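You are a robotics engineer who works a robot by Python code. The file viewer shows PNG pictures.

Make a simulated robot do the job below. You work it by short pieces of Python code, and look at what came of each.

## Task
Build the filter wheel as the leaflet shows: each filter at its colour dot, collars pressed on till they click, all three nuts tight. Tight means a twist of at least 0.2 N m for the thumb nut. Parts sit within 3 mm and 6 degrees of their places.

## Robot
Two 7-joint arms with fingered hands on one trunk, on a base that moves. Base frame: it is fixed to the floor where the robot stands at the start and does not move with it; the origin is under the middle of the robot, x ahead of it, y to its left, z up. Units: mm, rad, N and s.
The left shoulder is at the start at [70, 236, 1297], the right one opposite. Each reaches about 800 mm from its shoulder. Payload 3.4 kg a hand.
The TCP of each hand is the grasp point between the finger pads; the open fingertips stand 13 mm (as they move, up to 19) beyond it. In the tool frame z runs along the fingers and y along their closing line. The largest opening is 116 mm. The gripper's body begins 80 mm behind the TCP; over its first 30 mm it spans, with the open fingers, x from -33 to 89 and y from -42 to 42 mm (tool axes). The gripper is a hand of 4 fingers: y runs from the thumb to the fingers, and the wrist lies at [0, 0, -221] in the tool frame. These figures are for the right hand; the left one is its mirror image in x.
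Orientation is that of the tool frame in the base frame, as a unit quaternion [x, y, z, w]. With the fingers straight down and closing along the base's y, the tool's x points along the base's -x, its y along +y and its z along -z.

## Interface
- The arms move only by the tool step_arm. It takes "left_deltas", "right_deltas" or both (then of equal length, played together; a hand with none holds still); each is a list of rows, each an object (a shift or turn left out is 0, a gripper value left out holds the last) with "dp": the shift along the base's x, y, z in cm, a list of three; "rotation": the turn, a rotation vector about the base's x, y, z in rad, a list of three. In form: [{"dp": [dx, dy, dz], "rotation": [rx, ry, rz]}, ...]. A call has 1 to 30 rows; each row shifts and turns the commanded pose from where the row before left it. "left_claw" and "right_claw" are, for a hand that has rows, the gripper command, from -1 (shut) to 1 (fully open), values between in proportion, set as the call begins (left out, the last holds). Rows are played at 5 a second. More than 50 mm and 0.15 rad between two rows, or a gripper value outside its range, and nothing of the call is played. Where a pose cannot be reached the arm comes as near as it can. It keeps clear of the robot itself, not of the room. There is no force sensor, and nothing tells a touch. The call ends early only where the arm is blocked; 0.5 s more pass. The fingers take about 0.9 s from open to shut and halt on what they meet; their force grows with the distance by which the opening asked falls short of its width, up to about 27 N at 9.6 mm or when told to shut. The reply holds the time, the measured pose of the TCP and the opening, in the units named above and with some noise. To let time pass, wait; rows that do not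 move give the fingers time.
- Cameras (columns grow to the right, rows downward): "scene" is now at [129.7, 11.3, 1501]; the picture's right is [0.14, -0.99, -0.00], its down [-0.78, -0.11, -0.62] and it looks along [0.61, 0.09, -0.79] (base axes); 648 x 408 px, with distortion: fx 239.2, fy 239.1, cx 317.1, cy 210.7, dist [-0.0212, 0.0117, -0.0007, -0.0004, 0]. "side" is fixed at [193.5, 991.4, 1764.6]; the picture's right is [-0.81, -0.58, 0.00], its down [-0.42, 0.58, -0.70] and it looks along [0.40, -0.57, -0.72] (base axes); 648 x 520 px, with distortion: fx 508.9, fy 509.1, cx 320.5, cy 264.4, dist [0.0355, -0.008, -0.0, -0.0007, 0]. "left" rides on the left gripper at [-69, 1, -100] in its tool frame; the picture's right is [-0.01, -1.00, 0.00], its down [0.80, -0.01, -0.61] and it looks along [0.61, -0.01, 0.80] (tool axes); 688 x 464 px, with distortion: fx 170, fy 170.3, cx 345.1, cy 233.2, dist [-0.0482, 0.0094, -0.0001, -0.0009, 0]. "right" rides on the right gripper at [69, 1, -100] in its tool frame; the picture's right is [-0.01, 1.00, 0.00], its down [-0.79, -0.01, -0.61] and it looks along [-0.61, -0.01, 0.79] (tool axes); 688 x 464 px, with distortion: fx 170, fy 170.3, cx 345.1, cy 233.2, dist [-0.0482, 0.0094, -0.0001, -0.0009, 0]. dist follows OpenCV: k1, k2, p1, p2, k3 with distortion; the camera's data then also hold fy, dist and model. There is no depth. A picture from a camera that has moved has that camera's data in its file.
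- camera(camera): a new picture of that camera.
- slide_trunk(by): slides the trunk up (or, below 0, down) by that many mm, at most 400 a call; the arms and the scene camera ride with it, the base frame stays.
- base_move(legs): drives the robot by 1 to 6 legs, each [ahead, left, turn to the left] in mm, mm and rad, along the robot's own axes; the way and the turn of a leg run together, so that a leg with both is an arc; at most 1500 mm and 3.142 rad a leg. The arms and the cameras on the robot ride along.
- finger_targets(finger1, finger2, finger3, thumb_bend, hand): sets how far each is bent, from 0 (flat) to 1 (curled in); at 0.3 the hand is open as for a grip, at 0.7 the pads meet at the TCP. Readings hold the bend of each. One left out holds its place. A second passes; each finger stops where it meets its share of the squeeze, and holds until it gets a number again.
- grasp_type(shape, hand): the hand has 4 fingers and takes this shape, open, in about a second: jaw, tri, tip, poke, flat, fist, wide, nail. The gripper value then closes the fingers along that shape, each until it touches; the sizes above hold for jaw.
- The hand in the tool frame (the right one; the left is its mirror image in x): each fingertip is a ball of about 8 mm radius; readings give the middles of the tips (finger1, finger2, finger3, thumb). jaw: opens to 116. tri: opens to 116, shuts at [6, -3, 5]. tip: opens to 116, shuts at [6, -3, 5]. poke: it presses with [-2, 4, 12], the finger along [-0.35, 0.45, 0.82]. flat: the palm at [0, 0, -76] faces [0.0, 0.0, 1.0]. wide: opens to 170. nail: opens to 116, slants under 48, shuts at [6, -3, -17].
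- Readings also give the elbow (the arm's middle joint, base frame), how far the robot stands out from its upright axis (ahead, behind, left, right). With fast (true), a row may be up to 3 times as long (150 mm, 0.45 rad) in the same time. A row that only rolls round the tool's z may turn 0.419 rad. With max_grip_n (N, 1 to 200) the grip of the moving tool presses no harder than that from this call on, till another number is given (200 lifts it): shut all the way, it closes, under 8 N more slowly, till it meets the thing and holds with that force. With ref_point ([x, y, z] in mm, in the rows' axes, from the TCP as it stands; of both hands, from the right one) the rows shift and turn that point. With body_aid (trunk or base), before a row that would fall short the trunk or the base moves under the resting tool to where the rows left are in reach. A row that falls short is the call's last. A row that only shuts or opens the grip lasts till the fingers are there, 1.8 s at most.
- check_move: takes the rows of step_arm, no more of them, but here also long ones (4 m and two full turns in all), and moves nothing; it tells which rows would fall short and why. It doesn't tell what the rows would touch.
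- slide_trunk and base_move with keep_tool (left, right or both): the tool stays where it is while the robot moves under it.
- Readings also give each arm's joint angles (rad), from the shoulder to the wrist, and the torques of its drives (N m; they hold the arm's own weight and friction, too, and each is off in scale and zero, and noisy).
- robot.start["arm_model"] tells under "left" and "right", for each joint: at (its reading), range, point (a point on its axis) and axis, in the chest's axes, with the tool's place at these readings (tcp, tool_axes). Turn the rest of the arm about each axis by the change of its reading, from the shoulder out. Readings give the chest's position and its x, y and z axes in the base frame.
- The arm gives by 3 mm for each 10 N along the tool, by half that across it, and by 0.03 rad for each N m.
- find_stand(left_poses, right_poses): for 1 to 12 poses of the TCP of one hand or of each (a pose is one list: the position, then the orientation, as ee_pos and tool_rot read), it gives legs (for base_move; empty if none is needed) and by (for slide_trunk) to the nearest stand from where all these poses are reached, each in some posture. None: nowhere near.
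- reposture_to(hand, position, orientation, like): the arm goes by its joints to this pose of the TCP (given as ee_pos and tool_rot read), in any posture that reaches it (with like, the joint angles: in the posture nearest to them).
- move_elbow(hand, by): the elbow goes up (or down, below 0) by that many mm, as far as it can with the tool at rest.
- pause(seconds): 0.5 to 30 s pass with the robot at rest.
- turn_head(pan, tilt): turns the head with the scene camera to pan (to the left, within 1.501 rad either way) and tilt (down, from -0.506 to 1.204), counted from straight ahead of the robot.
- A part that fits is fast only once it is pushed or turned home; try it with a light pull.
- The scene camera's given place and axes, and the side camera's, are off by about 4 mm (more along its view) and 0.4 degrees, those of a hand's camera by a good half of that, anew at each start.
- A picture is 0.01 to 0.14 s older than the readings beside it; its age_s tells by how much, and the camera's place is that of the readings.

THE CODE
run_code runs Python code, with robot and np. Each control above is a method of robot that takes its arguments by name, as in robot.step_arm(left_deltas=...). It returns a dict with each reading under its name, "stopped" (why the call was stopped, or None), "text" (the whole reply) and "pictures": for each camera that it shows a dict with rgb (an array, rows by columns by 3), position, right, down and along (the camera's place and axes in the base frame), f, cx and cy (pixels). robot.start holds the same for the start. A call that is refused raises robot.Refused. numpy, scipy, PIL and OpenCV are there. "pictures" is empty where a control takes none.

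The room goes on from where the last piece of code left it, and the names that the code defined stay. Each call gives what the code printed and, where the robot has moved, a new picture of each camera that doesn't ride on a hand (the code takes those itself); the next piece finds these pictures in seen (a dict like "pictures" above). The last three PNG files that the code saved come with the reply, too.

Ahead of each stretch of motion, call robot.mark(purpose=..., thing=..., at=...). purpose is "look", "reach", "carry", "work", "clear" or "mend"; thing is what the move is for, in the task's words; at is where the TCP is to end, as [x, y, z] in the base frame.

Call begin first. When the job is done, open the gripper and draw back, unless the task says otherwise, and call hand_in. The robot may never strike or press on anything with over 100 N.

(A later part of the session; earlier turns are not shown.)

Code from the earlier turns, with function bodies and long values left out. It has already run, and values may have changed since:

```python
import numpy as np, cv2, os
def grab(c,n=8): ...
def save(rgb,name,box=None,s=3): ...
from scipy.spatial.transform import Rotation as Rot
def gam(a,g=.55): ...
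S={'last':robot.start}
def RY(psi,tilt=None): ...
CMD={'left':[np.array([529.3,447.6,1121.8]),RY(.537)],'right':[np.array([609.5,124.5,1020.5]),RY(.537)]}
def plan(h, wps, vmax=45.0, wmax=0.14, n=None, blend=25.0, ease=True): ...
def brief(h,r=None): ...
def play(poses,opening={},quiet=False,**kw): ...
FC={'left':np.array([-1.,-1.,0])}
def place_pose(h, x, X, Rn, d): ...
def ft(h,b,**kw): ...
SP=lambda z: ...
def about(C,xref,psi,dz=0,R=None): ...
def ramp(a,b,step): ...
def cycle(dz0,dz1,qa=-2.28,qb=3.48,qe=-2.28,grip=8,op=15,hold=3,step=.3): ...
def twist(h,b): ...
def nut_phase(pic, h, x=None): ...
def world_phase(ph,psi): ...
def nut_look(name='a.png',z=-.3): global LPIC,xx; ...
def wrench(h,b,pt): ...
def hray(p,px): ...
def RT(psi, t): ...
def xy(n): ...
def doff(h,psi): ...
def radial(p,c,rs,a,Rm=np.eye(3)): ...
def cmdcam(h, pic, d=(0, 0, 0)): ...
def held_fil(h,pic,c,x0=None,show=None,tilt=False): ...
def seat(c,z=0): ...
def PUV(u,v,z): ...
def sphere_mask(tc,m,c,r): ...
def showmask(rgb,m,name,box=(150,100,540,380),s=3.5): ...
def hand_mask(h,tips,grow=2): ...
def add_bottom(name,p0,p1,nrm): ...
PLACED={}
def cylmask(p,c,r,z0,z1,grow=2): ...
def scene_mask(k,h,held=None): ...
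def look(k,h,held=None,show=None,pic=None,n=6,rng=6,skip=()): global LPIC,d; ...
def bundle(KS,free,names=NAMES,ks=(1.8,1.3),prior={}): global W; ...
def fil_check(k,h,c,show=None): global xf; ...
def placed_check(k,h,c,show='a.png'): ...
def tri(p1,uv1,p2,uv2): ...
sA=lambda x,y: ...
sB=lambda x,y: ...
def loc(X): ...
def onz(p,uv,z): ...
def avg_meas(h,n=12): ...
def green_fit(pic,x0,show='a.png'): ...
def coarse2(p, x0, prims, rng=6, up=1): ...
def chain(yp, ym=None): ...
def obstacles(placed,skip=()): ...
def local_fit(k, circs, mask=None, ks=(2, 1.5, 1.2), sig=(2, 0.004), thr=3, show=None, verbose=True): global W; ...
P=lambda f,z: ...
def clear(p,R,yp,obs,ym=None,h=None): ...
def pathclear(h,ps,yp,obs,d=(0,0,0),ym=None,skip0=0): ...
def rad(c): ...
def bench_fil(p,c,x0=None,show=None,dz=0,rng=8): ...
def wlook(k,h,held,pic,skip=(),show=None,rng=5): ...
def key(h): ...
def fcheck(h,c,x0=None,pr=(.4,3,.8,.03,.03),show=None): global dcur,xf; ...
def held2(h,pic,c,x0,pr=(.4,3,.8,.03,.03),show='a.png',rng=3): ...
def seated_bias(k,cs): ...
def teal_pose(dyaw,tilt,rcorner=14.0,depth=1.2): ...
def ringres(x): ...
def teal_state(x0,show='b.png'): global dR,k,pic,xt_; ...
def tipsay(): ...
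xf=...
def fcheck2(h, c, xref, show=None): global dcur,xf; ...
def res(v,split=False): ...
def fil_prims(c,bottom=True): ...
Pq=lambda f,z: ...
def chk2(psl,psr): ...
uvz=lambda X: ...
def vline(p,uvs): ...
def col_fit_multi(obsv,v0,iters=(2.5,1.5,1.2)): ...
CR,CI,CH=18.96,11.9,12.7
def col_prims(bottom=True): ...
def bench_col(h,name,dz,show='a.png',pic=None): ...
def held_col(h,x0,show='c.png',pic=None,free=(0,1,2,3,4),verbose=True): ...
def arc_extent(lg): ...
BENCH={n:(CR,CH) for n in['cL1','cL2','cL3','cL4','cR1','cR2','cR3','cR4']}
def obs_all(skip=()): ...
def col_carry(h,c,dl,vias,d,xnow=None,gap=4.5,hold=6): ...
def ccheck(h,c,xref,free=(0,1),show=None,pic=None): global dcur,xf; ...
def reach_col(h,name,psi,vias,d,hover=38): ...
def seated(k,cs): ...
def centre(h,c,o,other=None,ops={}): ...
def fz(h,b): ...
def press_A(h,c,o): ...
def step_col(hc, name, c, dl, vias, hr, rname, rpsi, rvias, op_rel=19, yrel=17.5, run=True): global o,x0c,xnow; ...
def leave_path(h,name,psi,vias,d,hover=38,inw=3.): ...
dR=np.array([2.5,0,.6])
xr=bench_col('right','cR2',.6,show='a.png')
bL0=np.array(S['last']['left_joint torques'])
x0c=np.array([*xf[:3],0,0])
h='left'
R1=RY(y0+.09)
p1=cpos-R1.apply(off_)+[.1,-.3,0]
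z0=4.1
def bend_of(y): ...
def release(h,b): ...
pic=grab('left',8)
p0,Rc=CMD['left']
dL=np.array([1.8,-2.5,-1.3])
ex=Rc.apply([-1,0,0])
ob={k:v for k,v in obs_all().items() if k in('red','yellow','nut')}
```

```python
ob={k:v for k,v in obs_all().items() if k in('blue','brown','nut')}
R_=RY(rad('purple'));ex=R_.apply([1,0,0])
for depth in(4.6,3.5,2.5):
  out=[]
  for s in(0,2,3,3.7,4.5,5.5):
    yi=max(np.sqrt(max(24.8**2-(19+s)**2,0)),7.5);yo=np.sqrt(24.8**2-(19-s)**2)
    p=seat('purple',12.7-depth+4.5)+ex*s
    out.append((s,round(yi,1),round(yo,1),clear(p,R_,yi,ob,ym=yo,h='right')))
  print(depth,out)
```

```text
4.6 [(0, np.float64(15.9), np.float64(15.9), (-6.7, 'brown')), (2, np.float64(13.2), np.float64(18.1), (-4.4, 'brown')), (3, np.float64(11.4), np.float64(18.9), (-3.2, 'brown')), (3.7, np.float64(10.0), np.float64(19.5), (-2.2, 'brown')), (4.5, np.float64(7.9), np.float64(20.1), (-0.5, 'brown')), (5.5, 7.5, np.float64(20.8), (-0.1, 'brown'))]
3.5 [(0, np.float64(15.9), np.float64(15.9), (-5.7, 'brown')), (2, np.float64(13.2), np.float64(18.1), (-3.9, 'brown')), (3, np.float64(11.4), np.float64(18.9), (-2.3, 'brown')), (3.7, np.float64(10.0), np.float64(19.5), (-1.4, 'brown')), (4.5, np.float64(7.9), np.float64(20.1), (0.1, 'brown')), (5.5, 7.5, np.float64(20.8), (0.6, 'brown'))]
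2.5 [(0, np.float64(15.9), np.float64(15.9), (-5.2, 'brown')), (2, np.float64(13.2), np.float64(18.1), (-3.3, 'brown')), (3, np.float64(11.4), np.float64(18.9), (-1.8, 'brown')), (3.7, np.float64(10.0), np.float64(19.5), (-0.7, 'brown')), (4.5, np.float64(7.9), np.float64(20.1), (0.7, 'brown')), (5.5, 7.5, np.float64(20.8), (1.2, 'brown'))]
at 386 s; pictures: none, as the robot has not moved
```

```python
XB={'right':np.array([-6.5,.9,1.4,0,0]),'left':np.array([3.7,-1.3,.5,0,0])}
def leave_path(h,name,psi,vias,d,hover=38,inw=3.,wait=1):
    p0,Rc=CMD[h];ex=Rc.apply([1 if h=='right' else -1,0,0])
    pre=[(p0+ex*inw*.25,Rc)]*wait+[(p0+ex*inw*.8+[0,0,.7],Rc),(p0+ex*inw+[0,0,4],Rc),(p0+ex*inw+[0,0,11],Rc)]
    keep=CMD[h];CMD[h]=list(pre[-1]);ps,G=reach_col(h,name,psi,vias,d,hover);CMD[h]=keep
    return pre+ps,G
psl,G=leave_path('left','cL1',.57,[(np.array([575,125,990.]),.05),(np.array([585,290,985.]),.7)],dL)
print(len(psl),pathclear('left',psl,25,obs_all(),dL)[3:])
pr0,Rr=CMD['right'];gr=xr[:3]+[0,0,1.0]+Rr.apply([3.9,0,0]);print(gr,pr0)
psr=[(pr0,Rr)]*2+plan('right',[(np.r_[gr[:2],gr[2]+18],Rr),(gr,Rr)],vmax=9,blend=5)
print(chk2(psl,psr))
```

```text
20 [(-0.3, 'yellow'), (9.8, 'orange'), (10.0, 'studL'), (10.1, 'studL'), (21.8, 'studL'), (23.9, 'studL'), (19.8, 'studL'), (20.0, 'studL'), (29.8, 'studL'), (47.6, 'studL'), (66.6, 'studL'), (86.5, 'studL'), (87.5, 'cL1'), (61.8, 'horn'), (36.4, 'horn'), (31.7, 'horn'), (28.1, 'cL1')]
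[ 785.22972414 -244.30442991  865.21564093] [ 789.46045675 -244.65466104  902.61564093]
every row is in reach
left fingertips at the last pose, as now bent (base frame): [[601.0, 417.0, 898.0], [567.0, 399.0, 898.0], [590.0, 365.0, 898.0], [620.0, 388.0, 901.0]]
right fingertips at the last pose, as now bent (base frame): [[769.0, -223.0, 860.0], [809.0, -220.0, 860.0], [796.0, -277.0, 860.0], [762.0, -257.0, 860.0]]
True
at 386 s; pictures: scene, side
```

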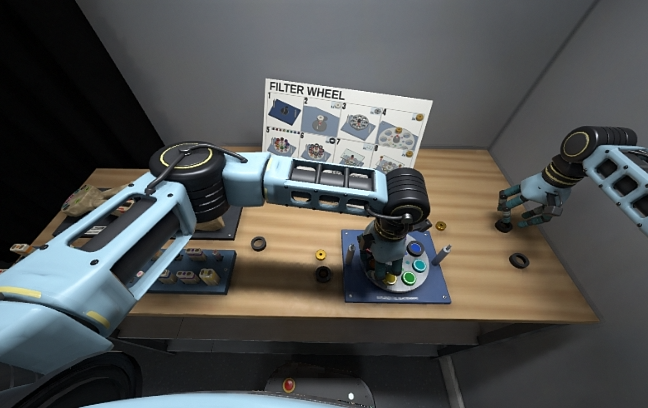

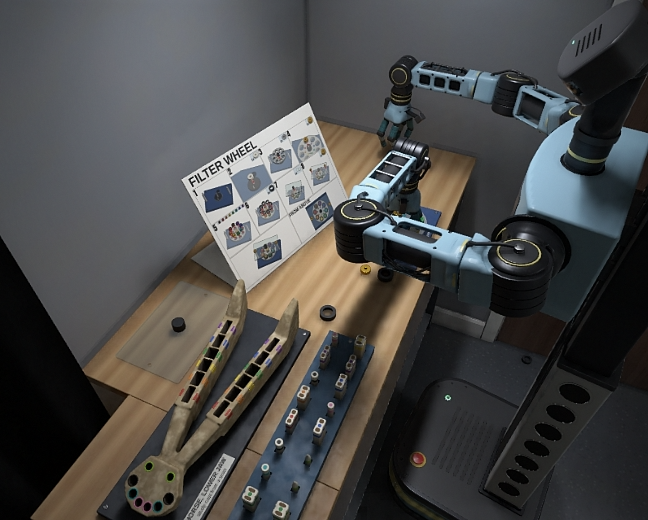

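```python
robot.mark(purpose='reach',thing='collar',at=gr.tolist())
r=play({'left':psl,'right':psr},{'right':35},max_grip_n=30)
xl=bench_col('left','cL1',-1.3,show='a.png')
xnow=held_col('right',XB['right'],free=(0,1,2),show='b.png');print(xnow-XB['right'])
```

```text
left t 390.6 pos [592.7 391.6 903.1] err [-1.5 -4.8 -1.4] rerr [ 0.002  0.001 -0.   ] yaw 0.57 open 22.5 
  q [1.325, 1.004, -1.538, 2.044, -1.77, 1.477, -0.021] tq [10.36, 0.47, 5.12, 0.62, -0.08, 0.0, 0.06] 
  elbow [397.1, 626.1, 1159.4] tips [[-18.7, 15.9, 5.1], [18.9, 27.4, 4.4], [19.3, -29.9, 5.3], [-18.7, -20.8, 0.0]] [0.64, 0.57, 0.55, 0.57]
right t 390.6 pos [ 785.9 -244.   865.3] err [0.7 0.3 0.1] rerr [ 0.002 -0.004  0.008] yaw -0.212 open 33.6 
  q [1.166, 0.853, -1.204, 0.916, 1.33, -1.449, -1.26] tq [11.47, 2.59, 4.71, 0.72, 0.04, 0.03, -0.11] 
  elbow [482.3, -243.3, 1128.2] tips [[19.4, 25.3, 4.6], [-18.9, 25.9, 5.1], [-19.4, -24.3, 4.7], [18.8, -25.8, 5.2]] [0.58, 0.58, 0.58, 0.58]
fit [595.421 397.423 866.116   0.      0.   ] sd [0.03  0.033] n [82, 58, 35] med px 0.096
cL1 from cmd [  1.19   1.05 -38.4 ] from map [-0.61  3.55]
fit [-5.984  1.637  0.95   0.     0.   ] sd [0.079 0.03  0.121] n [107, 79, 40] med px 0.146
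[ 0.51579857  0.7369337  -0.45038617  0.          0.        ]
at 391 s; pictures: scene, side, a.png, b.png
```

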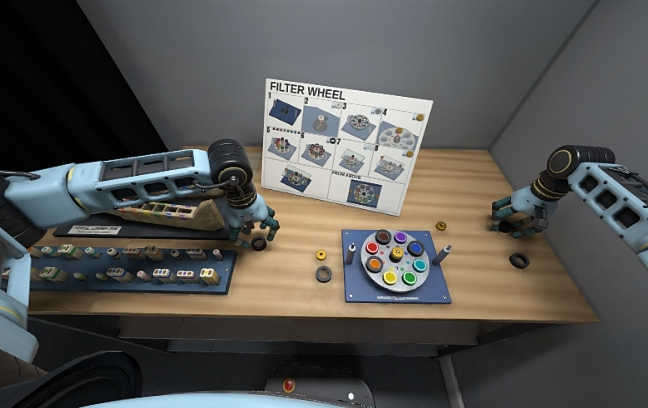

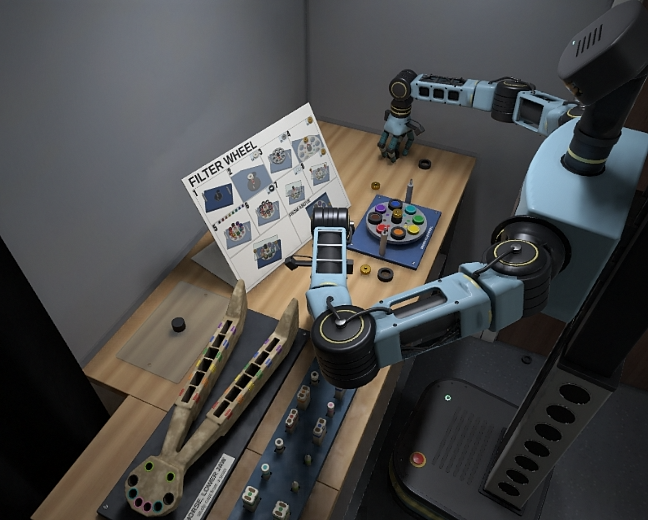

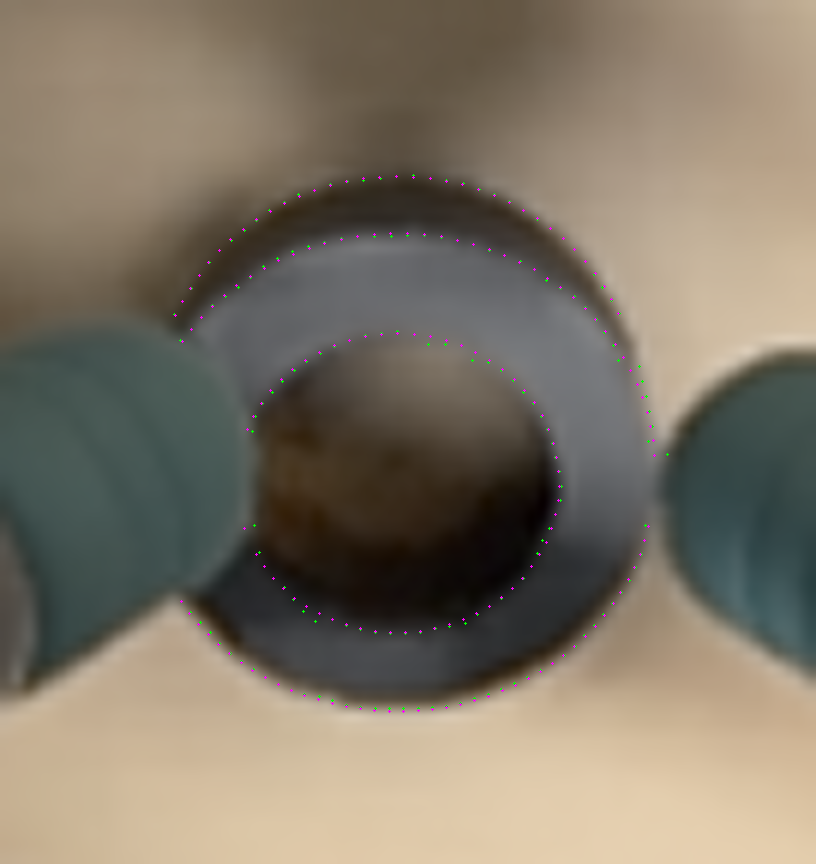

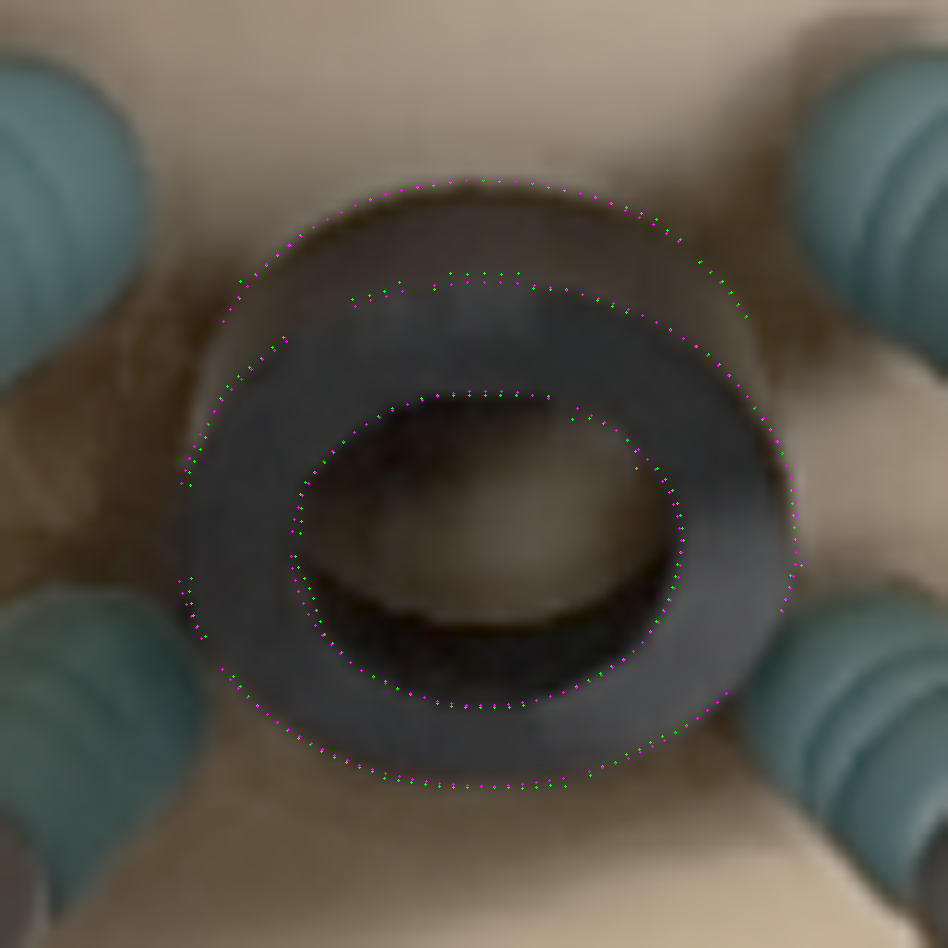

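```python
h='right';p0,Rc=CMD[h];g=p0+Rc.apply(xnow[:3]-XB[h][:3]+[.3,0,0])
robot.mark(purpose='reach',thing='collar',at=g.tolist())
r=play({h:[(g,Rc)]*7},{h:0},max_grip_n=6)
xg=held_col(h,XB[h],free=(0,1,2),show='b.png');print(xg-XB[h])
```

```text
right t 392.2 pos [ 784.1 -242.8  865.5] err [-0.5  0.6 -0.2] rerr [ 0.002 -0.004  0.008] yaw -0.212 open 14.2 
  q [1.162, 0.859, -1.204, 0.929, 1.33, -1.449, -1.253] tq [11.32, 2.89, 4.81, 0.71, 0.02, 0.02, -0.12] 
  elbow [480.1, -246.3, 1130.0] tips [[19.1, 14.0, 4.9], [-19.4, 19.0, 5.5], [-19.7, -16.5, 5.2], [19.3, -12.8, 3.7]] [0.66, 0.62, 0.64, 0.66]
fit [-3.17   1.646 -0.435  0.     0.   ] sd [0.097 0.033 0.14 ] n [70, 76, 14] med px 0.178
[ 3.3299962   0.74630062 -1.83499919  0.          0.        ]
at 392 s; pictures: scene, side, b.png
```

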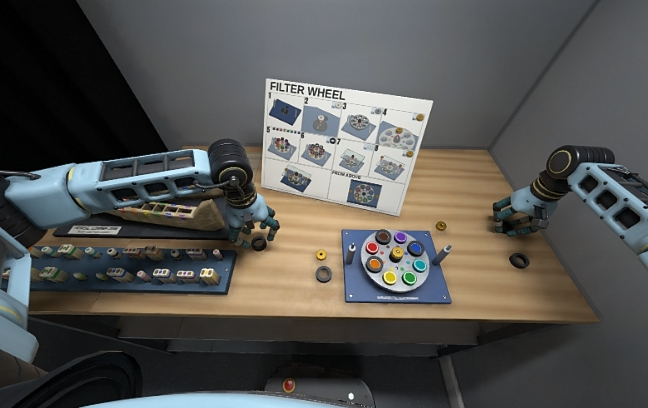

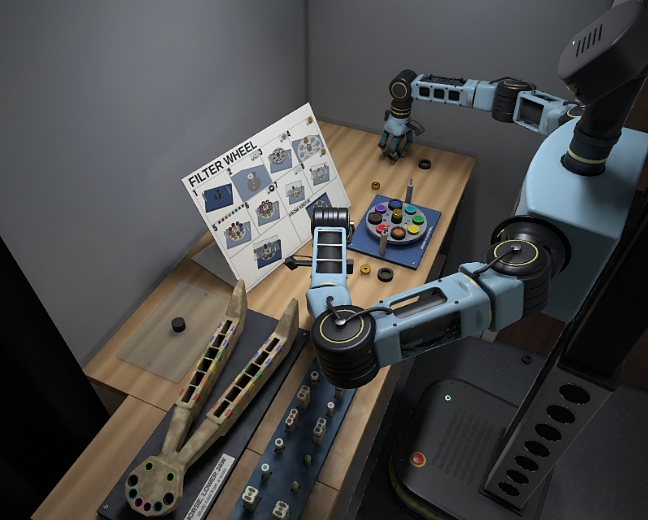

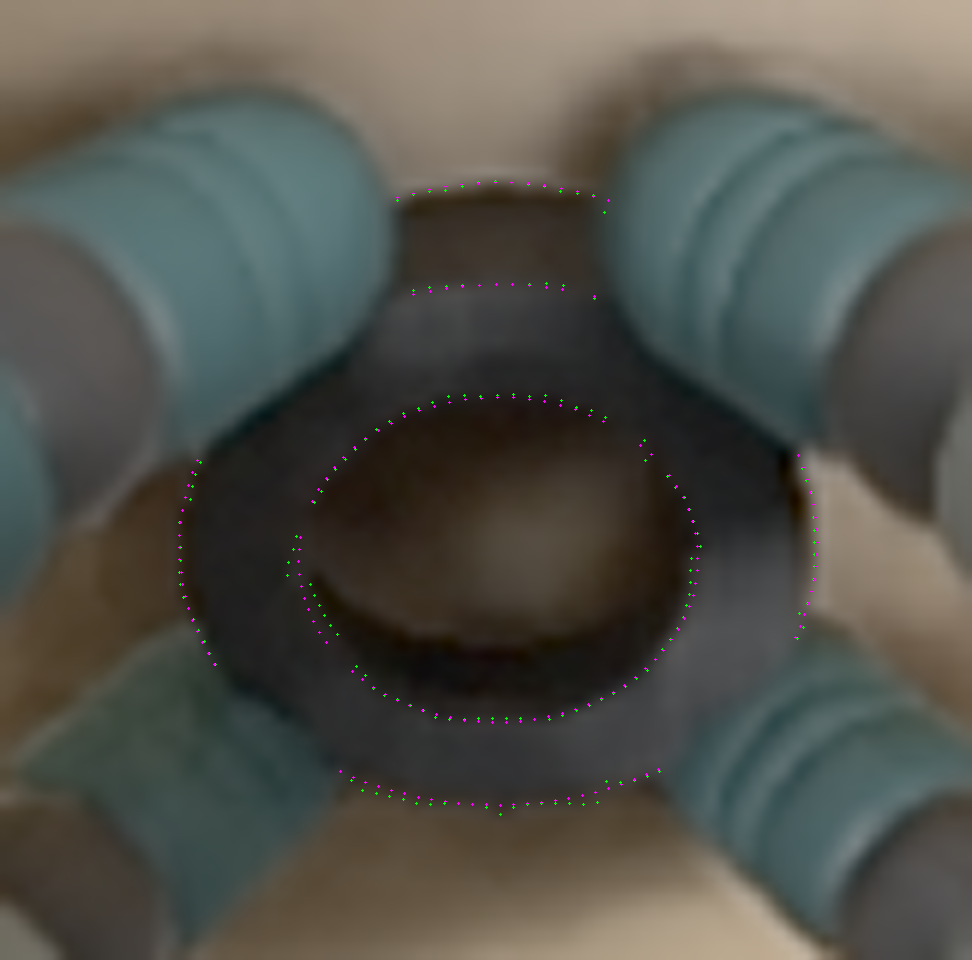

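```python
r=ft('right',None,finger1=.71,thumb_bend=.71,finger2=bend_of(21.0),finger3=bend_of(20.0))
xg=held_col(h,XB[h],free=(0,1,2),show='b.png');print(xg-XB[h]);xg5=held_col(h,xg,show=None)
```

```text
right t 393.7 pos [ 784.1 -242.8  865.7] err [-0.5  0.6  0. ] rerr [ 0.002 -0.004  0.008] yaw -0.212 open 9.1 
  q [1.162, 0.859, -1.204, 0.929, 1.33, -1.45, -1.253] tq [11.45, 2.74, 4.83, 0.61, 0.06, 0.05, -0.14] 
  elbow [480.1, -246.3, 1130.0] tips [[19.1, 14.0, 4.9], [-18.8, 21.4, 5.1], [-18.8, -19.5, 4.5], [19.1, -10.3, 5.5]] [0.66, 0.61, 0.61, 0.7]
fit [-5.742  2.118 -0.123  0.     0.   ] sd [0.137 0.037 0.172] n [72, 75, 10] med px 0.223
[ 0.75818306  1.21814972 -1.52316429  0.          0.        ]
fit [-6.203  2.168  0.734 -0.004 -0.037] sd [0.126 0.037 0.189 0.007 0.005] n [73, 75, 9] med px 0.145
at 394 s; pictures: scene, side, b.png
```

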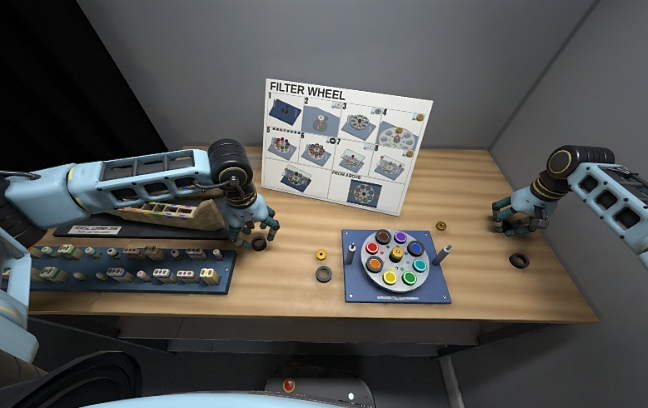

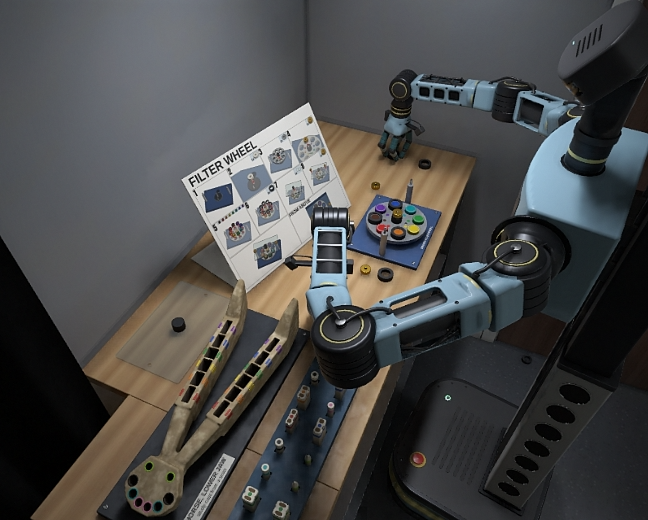

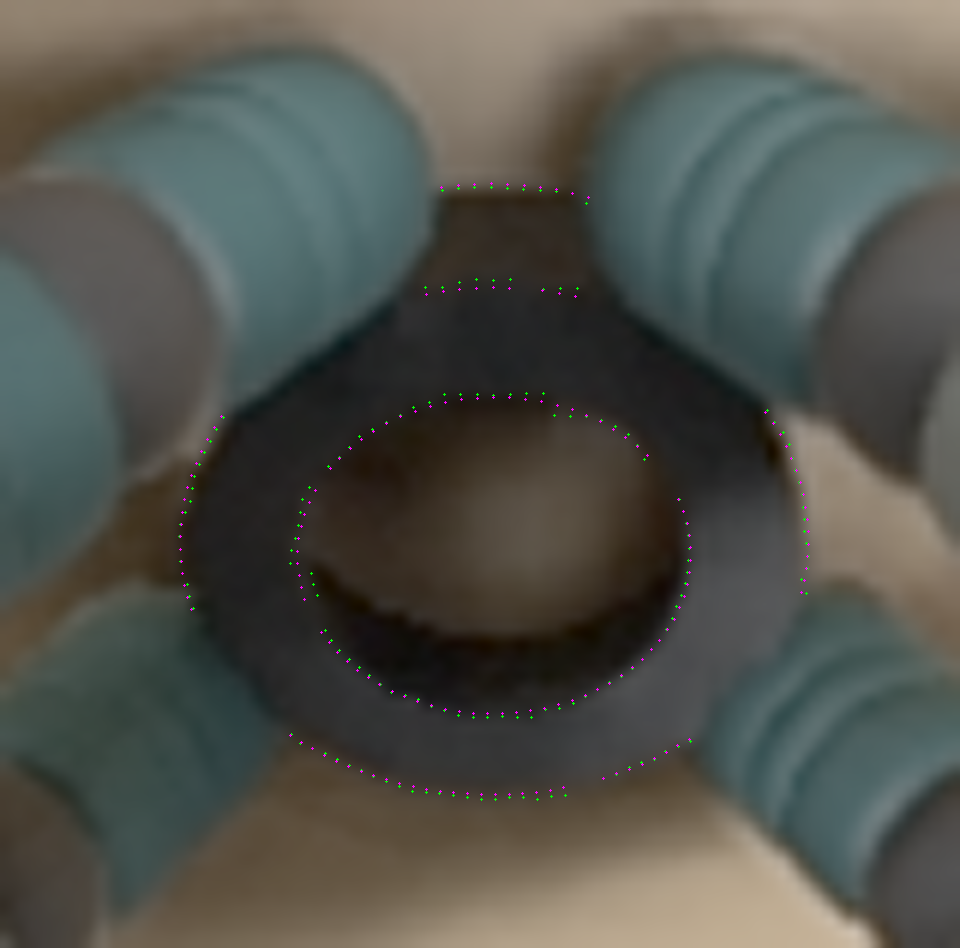

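```python
r=ft('right',None,finger1=.70,thumb_bend=.725)
xg=held_col(h,XB[h],free=(0,1,2),show='b.png');print(xg-XB[h]);xg5=held_col(h,xg,show=None)
```

```text
right t 394.6 pos [ 784.1 -242.8  865.6] err [-0.5  0.6 -0.1] rerr [ 0.002 -0.004  0.008] yaw -0.212 open 1.0 
  q [1.162, 0.859, -1.204, 0.929, 1.33, -1.449, -1.253] tq [11.26, 3.11, 4.96, 0.6, 0.03, 0.05, -0.15] 
  elbow [480.1, -246.3, 1130.0] tips [[18.7, 12.3, 5.1], [-18.8, 21.4, 5.1], [-18.8, -19.5, 4.5], [19.5, -4.0, 2.7]] [0.67, 0.6, 0.62, 0.72]
fit [-6.647  2.594  1.426  0.     0.   ] sd [0.176 0.037 0.198] n [58, 68, 3] med px 0.126
[-0.14726141  1.69433828  0.02551983  0.          0.        ]
fit [-6.649  2.639  1.192  0.007  0.02 ] sd [0.181 0.049 0.228 0.009 0.007] n [59, 71] med px 0.132
at 395 s; pictures: scene, side, b.png
```

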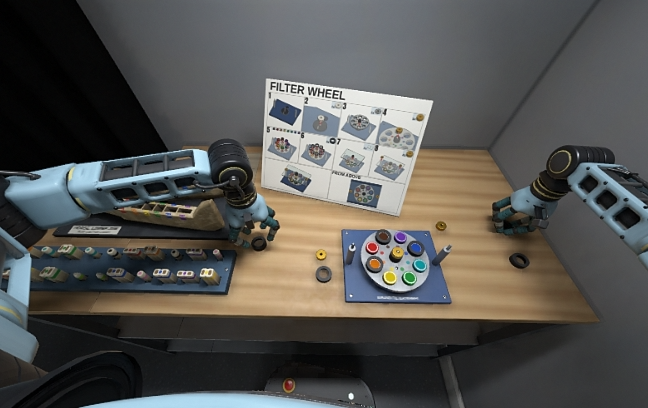

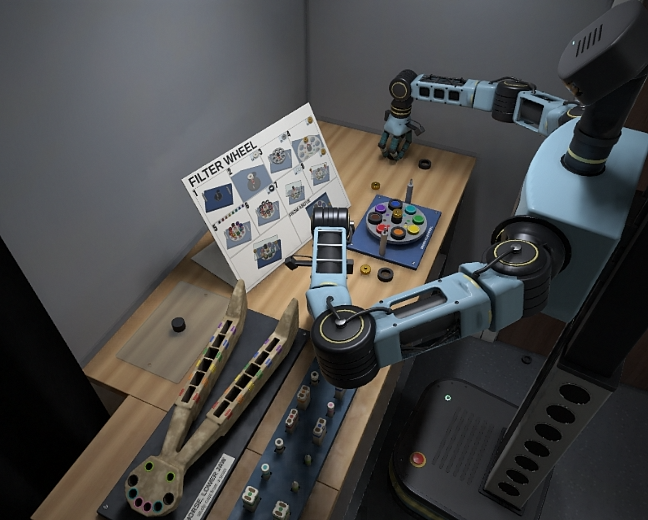

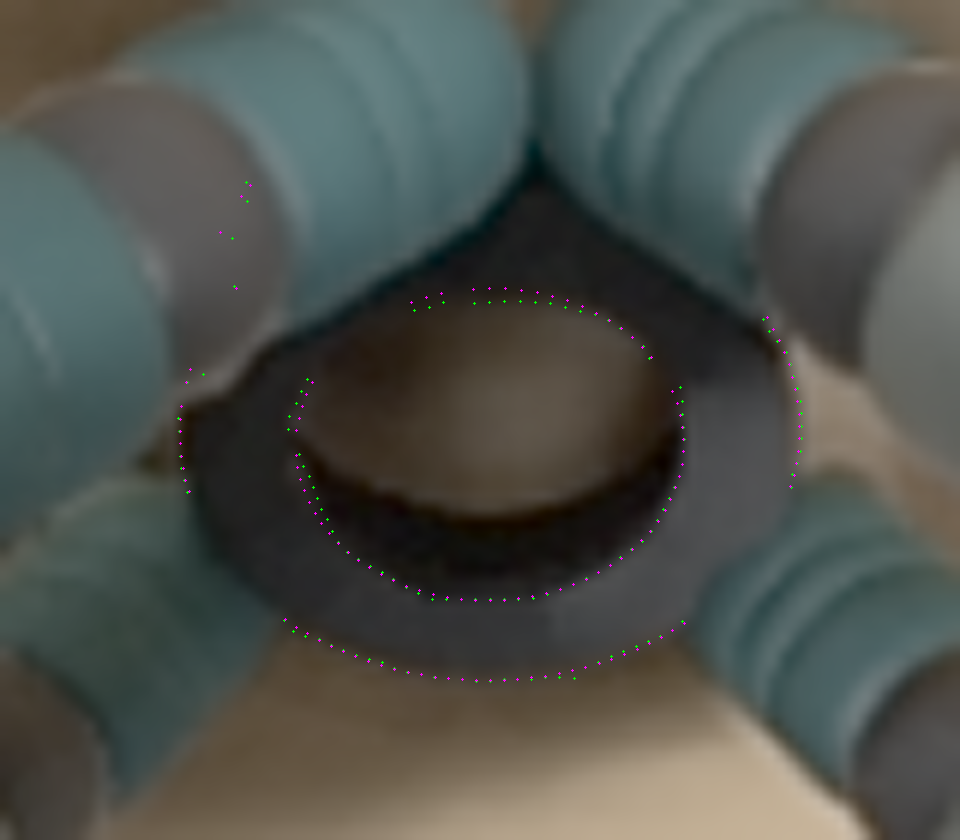

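```python
p0,Rc=CMD[h];xh=np.array([-6.65,2.6,1.3,0,0])
psi=rad('purple')+.06;tg,Rt=place_pose(h,xh,seat('purple',10+4.5+CH),RY(psi),dR)
robot.mark(purpose='carry',thing='collar',at=tg.tolist())
r=play({h:[(p0+[0,0,3],Rc),(p0+[0,0,8],Rc),(p0+[0,0,14],Rc)]})
xg=held_col(h,xh,free=(0,1,2),show='b.png');xg5=held_col(h,xg,show=None)
```

```text
right t 395.7 pos [ 783.5 -243.5  879.6] err [-1.1 -0.1 -0.1] rerr [ 0.002 -0.004  0.008] yaw -0.212 open 0.9 
  q [1.18, 0.876, -1.196, 0.958, 1.33, -1.482, -1.243] tq [11.65, 2.94, 5.08, 0.68, 0.06, -0.04, -0.15] 
  elbow [473.2, -248.5, 1132.9] tips [[18.7, 12.3, 5.1], [-18.8, 21.4, 5.1], [-18.8, -19.5, 4.5], [19.5, -4.0, 2.7]] [0.67, 0.6, 0.62, 0.72]
fit [-7.25   2.423  2.361  0.     0.   ] sd [0.174 0.043 0.214] n [60, 74] med px 0.204
fit [-6.435  2.454  1.116  0.003  0.032] sd [0.226 0.043 0.319 0.006 0.006] n [63, 74] med px 0.135
at 396 s; pictures: scene, side, b.png
```

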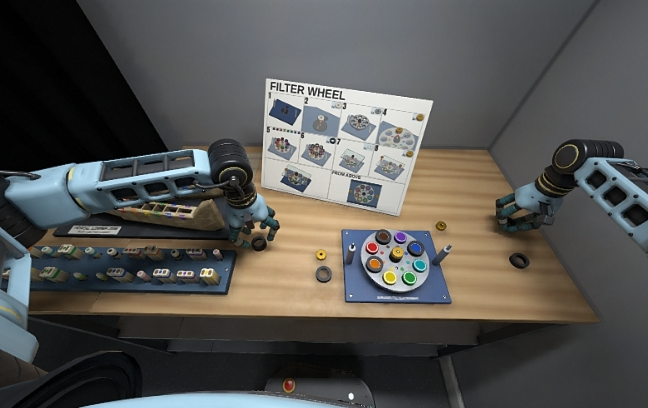

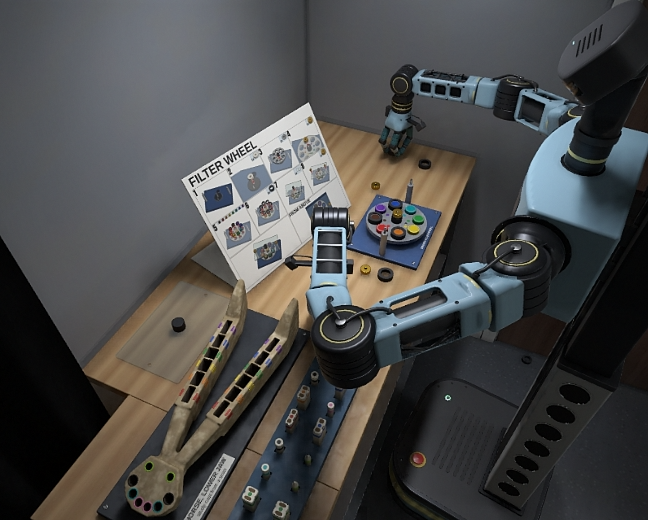

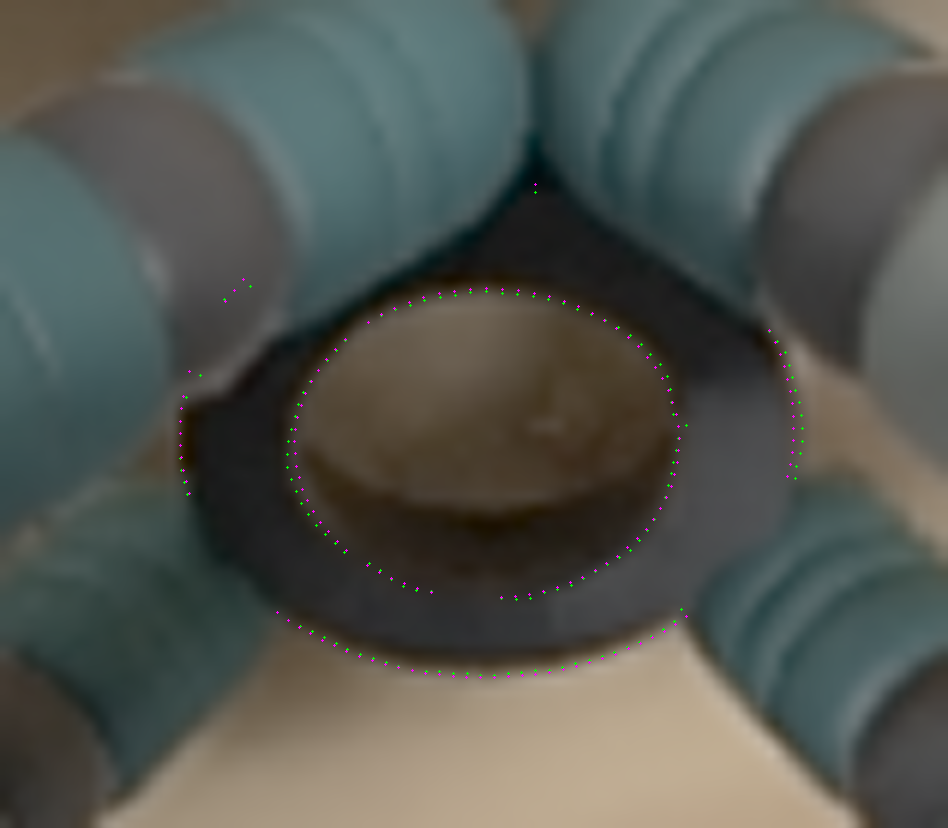

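```python
p0,Rc=CMD[h];xh=np.array([-6.55,2.45,1.25,0,0.0])
tg,Rt=place_pose(h,np.array([-6.55,2.45,1.25,0,0.015]),seat('purple',10+4.5+CH),RY(psi),dR)
psr=plan(h,[(p0+[0,0,30],Rc),(np.array([750,-150,945.]),Rc),(np.array([690,5,945.]),Rt),(tg+[0,0,14],Rt),(tg,Rt)],vmax=36,blend=12)
print(pathclear(h,psr,9,obs_all(('cR2',)),dR,ym=21))
pl0,Rl=CMD['left'];gl=xl[:3]+[0,0,.7]
psl=[(pl0,Rl)]*3+plan('left',[(np.r_[gl[:2],gl[2]+18],Rl),(gl,Rl)],vmax=9,blend=5);print(pathclear('left',psl,26,obs_all(('cL1',)),dL))
robot.mark(purpose='carry',thing='collar',at=tg.tolist())
r=play({'right':psr,'left':psl},{'left':36});del BENCH['cR2']
pic=grab(h,10);xc_=held_col(h,xh,pic=pic);save(gam(pic['rgb'],.6),'b.png',s=2)
x0c=xh.copy();o=ccheck(h,'purple',x0c,pic=pic)
```

```text
[(54.5, 'cR3'), (60.0, 'cR3'), (70.1, 'cR3'), (85.9, 'cR3'), (72.9, 'nutR'), (66.9, 'nutR'), (54.2, 'postR'), (38.0, 'postR'), (29.8, 'studR'), (21.9, 'blue'), (13.0, 'nut'), (5.7, 'blue')]
[(31.3, 'horn'), (31.3, 'horn'), (31.3, 'horn'), (31.1, 'horn'), (30.4, 'horn'), (30.0, 'horn'), (29.9, 'horn'), (29.9, 'horn'), (29.9, 'horn')]
right t 399.4 pos [660.1  44.4 918.1] err [-0.7  0.4  0.9] rerr [0.004 0.005 0.003] yaw -0.154 open 0.8 
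  q [1.152, 0.728, -1.251, 1.843, 1.269, -1.676, -0.302] tq [9.81, 1.13, 6.2, 1.24, 0.03, 0.09, -0.18] 
  elbow [494.8, -217.9, 1115.1] tips [[18.7, 12.3, 5.1], [-18.8, 21.4, 5.1], [-18.8, -19.5, 4.5], [19.5, -4.0, 2.7]] [0.67, 0.6, 0.62, 0.73]
left t 399.4 pos [595.5 394.9 864.6] err [ 0.1 -2.5 -2.2] rerr [ 0.002  0.001 -0.   ] yaw 0.57 open 36.5 
  q [1.295, 0.984, -1.609, 1.998, -1.824, 1.395, -0.028] tq [10.82, 1.03, 5.14, 1.06, 0.0, -0.05, 0.02] 
  elbow [400.5, 625.9, 1149.4] tips [[-19.1, 25.3, 4.7], [17.9, 25.5, 5.7], [18.7, -26.0, 5.5], [-18.3, -25.8, 3.4]] [0.57, 0.58, 0.58, 0.57]
fit [-6.468  2.583  0.9   -0.004  0.044] sd [0.174 0.042 0.241 0.006 0.005] n [62, 73] med px 0.128
shift in grip [0.12 0.11 0.  ] free fit [-6.427  2.573  0.845 -0.005  0.045]
==> r44 purple collar bottom [-0.75 -1.61 13.81] top [-0.86 -1.62 26.51] d [ 1.72 -1.7  -0.07]
at 399 s; pictures: scene, side, c.png, b.png
```

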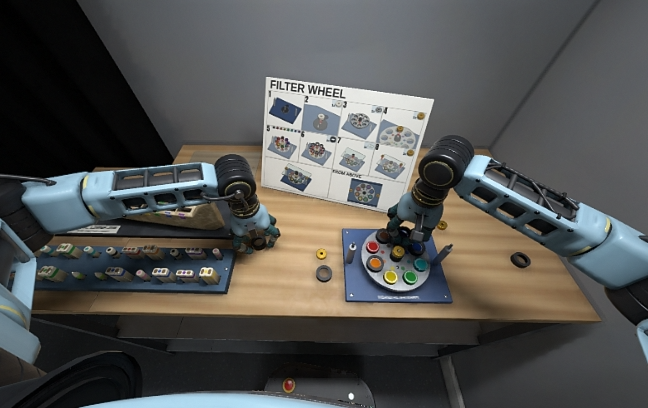

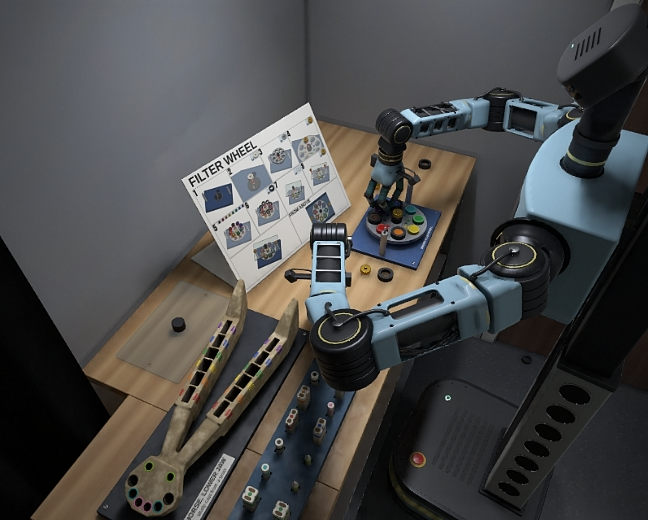

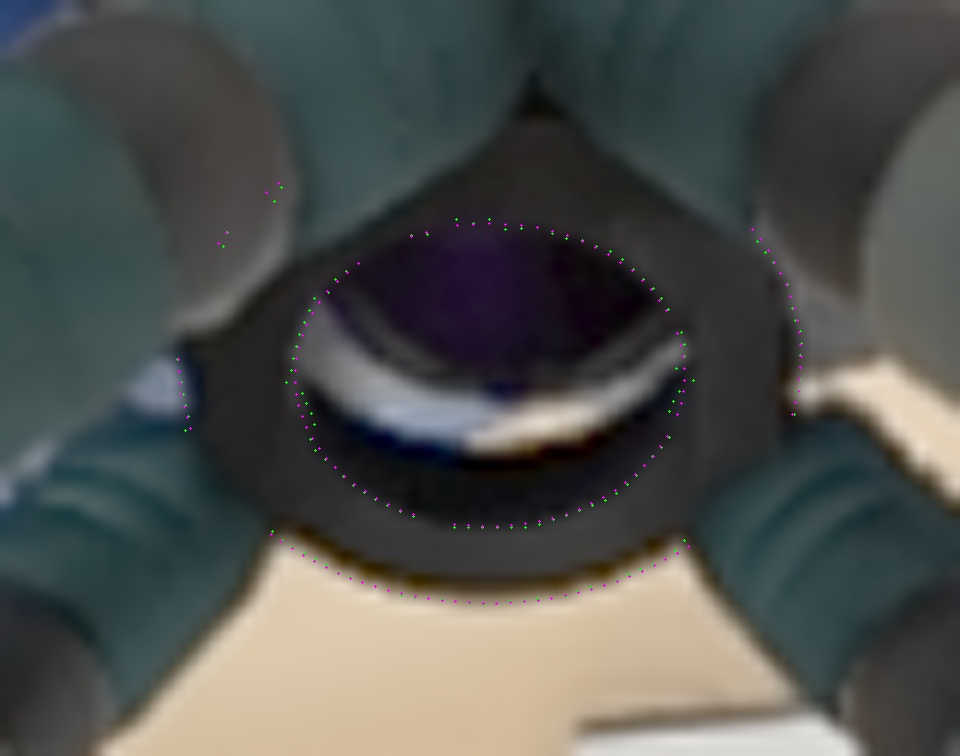

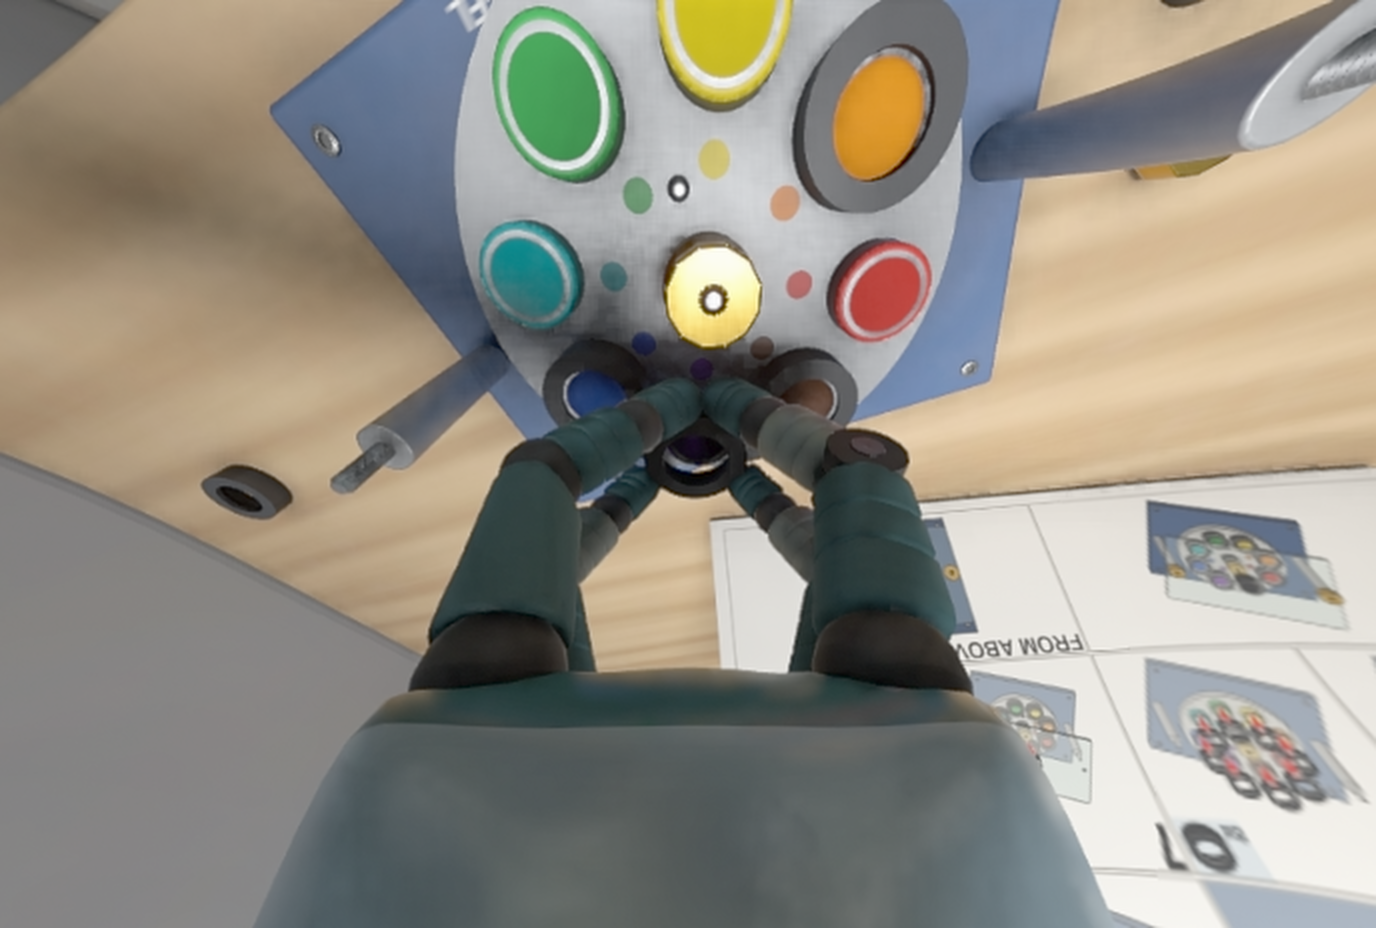

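```python
def centre2(h,c,xh,psi,other=None,ops={},z=11.6):
    global x0c
    x0c=xh;o=ccheck(h,c,xh);p0,Rc=CMD[h];xx=xf.copy()
    Rn=RY(psi)*Rot.from_rotvec([xx[3],xx[4],0]).inv()
    bot=xx[:3]-FC[h]+Rot.from_rotvec([xx[3],xx[4],0]).apply([0,0,CH])
    B=p0+Rc.apply(bot);Bn=B-np.array([o[0]*.9,o[1]*.9,o[2]-z]);pn=Bn-Rn.apply(bot)
    ps={h:[(pn+[0,0,(o[2]-z)*.7],Rn),(pn+[0,0,.7],Rn),(pn,Rn)]}
    if other: ps.update(other)
    play(ps,ops,True);return ccheck(h,c,xx,show='a.png')
o=centre2('right','purple',np.array([-6.45,2.57,.9,0,.04]),psi)
```

```text
shift in grip [-0.01  0.02  0.  ] free fit [-6.468  2.574  0.865 -0.004  0.046]
==> r45 purple collar bottom [-1.22 -1.5  14.15] top [-0.83 -1.59 26.85] d [ 1.73 -1.69 -0.08]
shift in grip [0.02 0.06 0.  ] free fit [-6.697  2.696  1.23   0.006  0.037]
==> r46 purple collar bottom [ 0.27  0.01 12.25] top [ 0.32 -0.04 24.95] d [ 2.11 -1.6   0.56]
at 400 s; pictures: scene, side, a.png
```

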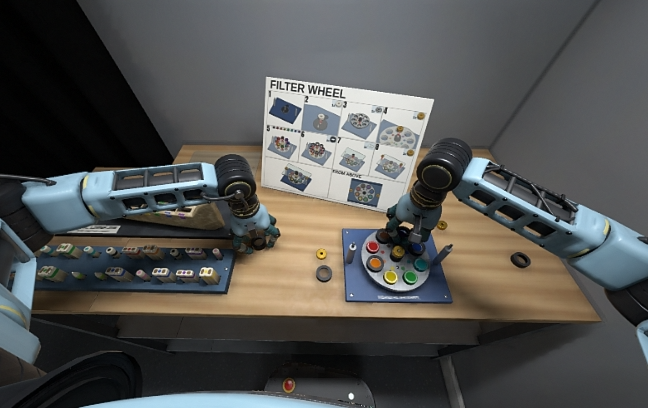

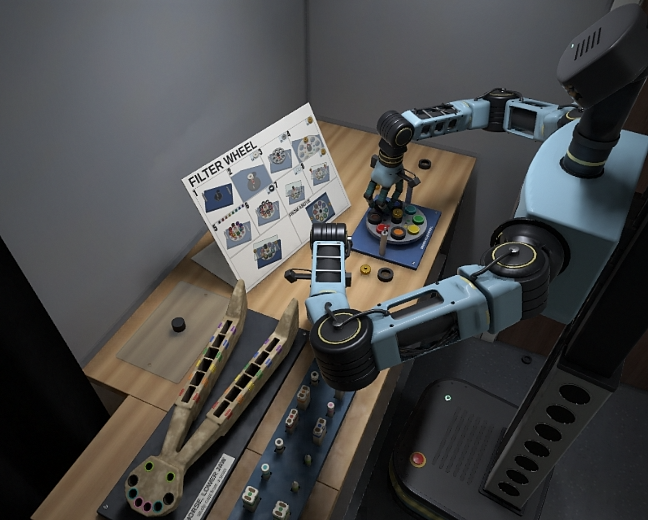

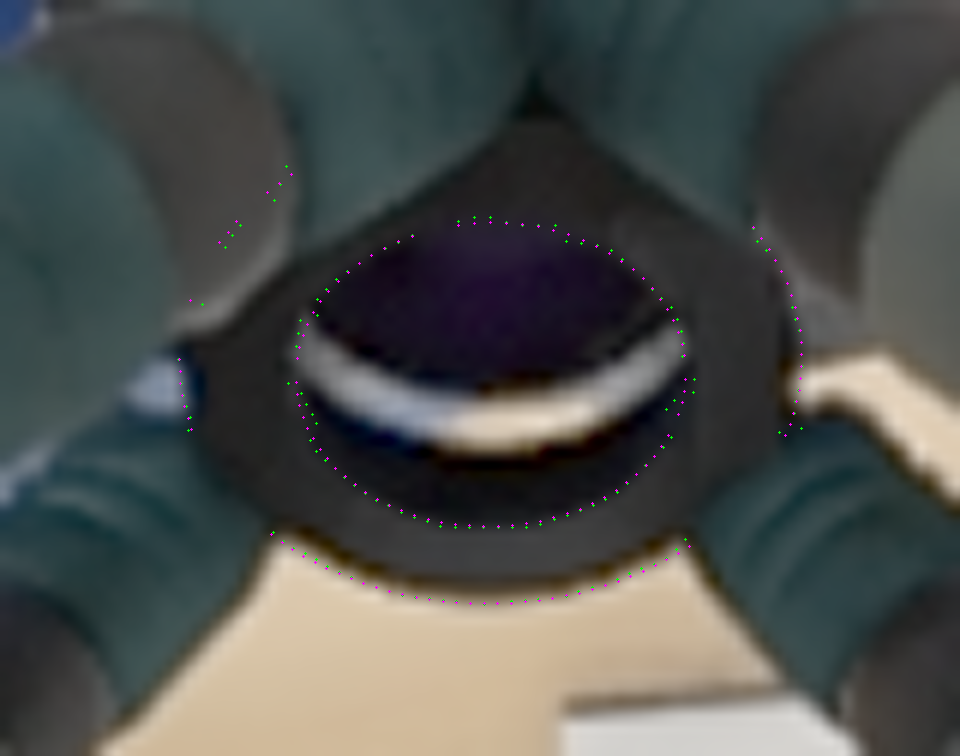

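```python
def press2(h,c,o,deep=-5.2,pull=2.4):
    global bB,PB
    p0,Rc=CMD[h];b=bB=np.array(S['last'][h+'_joint torques']);c_=-np.array([o[0],o[1],0])*.6;z0=o[2];PB=(p0+c_-[0,0,z0],Rc)
    at=lambda zs:{h:[(PB[0]+[0,0,z],Rc) for z in zs]}
    robot.mark(purpose='work',thing='collar',at=PB[0].tolist())
    play(at((10.5,8.8,7,5.5)),quiet=True);F=fz(h,b);print('half on: force',F.round(1))
    o2=ccheck(h,c,x0c,free=(1,2),show='a.png')
    if F[2]<-3.2 or o2[2]>7.3: print('CAUGHT?');return False
    play(at((3.2,.6,-1.8,deep+1.4,deep)),quiet=True);print('pressed: force',fz(h,b).round(1),S['last'][h+'_fingertips'])
    o3=ccheck(h,c,x0c,free=(1,2),show='b.png')
    play(at((-2.4,.4,pull)),quiet=True);F=fz(h,b);print('pull: force',F.round(1),S['last'][h+'_fingertips'])
    o4=ccheck(h,c,x0c,free=(1,2),show='a.png');ok=F[2]>2.5 and o4[2]<1.3
    if ok: PLACED[c]='collar'
    print('LATCHED' if ok else 'NOT SURE');return ok
x0c=xf.copy();ok=press2('right','purple',o)
```

```text
half on: force [-0.2 -0.  -0.4]
shift in grip [ 0.   -0.07 -0.04] free fit [-6.45   2.579  0.781 -0.001  0.047]
==> r47 purple collar bottom [-0.23 -0.13  5.7 ] top [-0.18 -0.18 18.4 ] d [ 1.78 -1.67  0.72]
pressed: force [-1.6  0.6 -8.3] [[19.1, 9.4, 4.6], [-19.7, 22.9, 3.9], [-19.1, -21.2, 5.0], [18.3, -7.1, 4.5]]
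shift in grip [ 0.   -0.34  0.27] free fit [-6.502  2.17   1.53   0.064  0.077]
==> r48 purple collar bottom [-0.17  1.44 -1.23] top [-0.1   1.34 11.47] d [1.89 0.11 4.82]
pull: force [0.3 0.5 2.2] [[19.6, 10.3, 4.7], [-18.9, 22.9, 5.3], [-19.1, -21.2, 5.0], [18.0, -4.9, 3.6]]
shift in grip [ 0.   -0.61  1.86] free fit [-6.455  2.056  2.761  0.009  0.042]
==> r49 purple collar bottom [-0.19  0.08  0.29] top [-0.14  0.03 12.99] d [ 1.85 -0.92  0.31]
NOT SURE
at 404 s; pictures: scene, side, b.png, a.png
```

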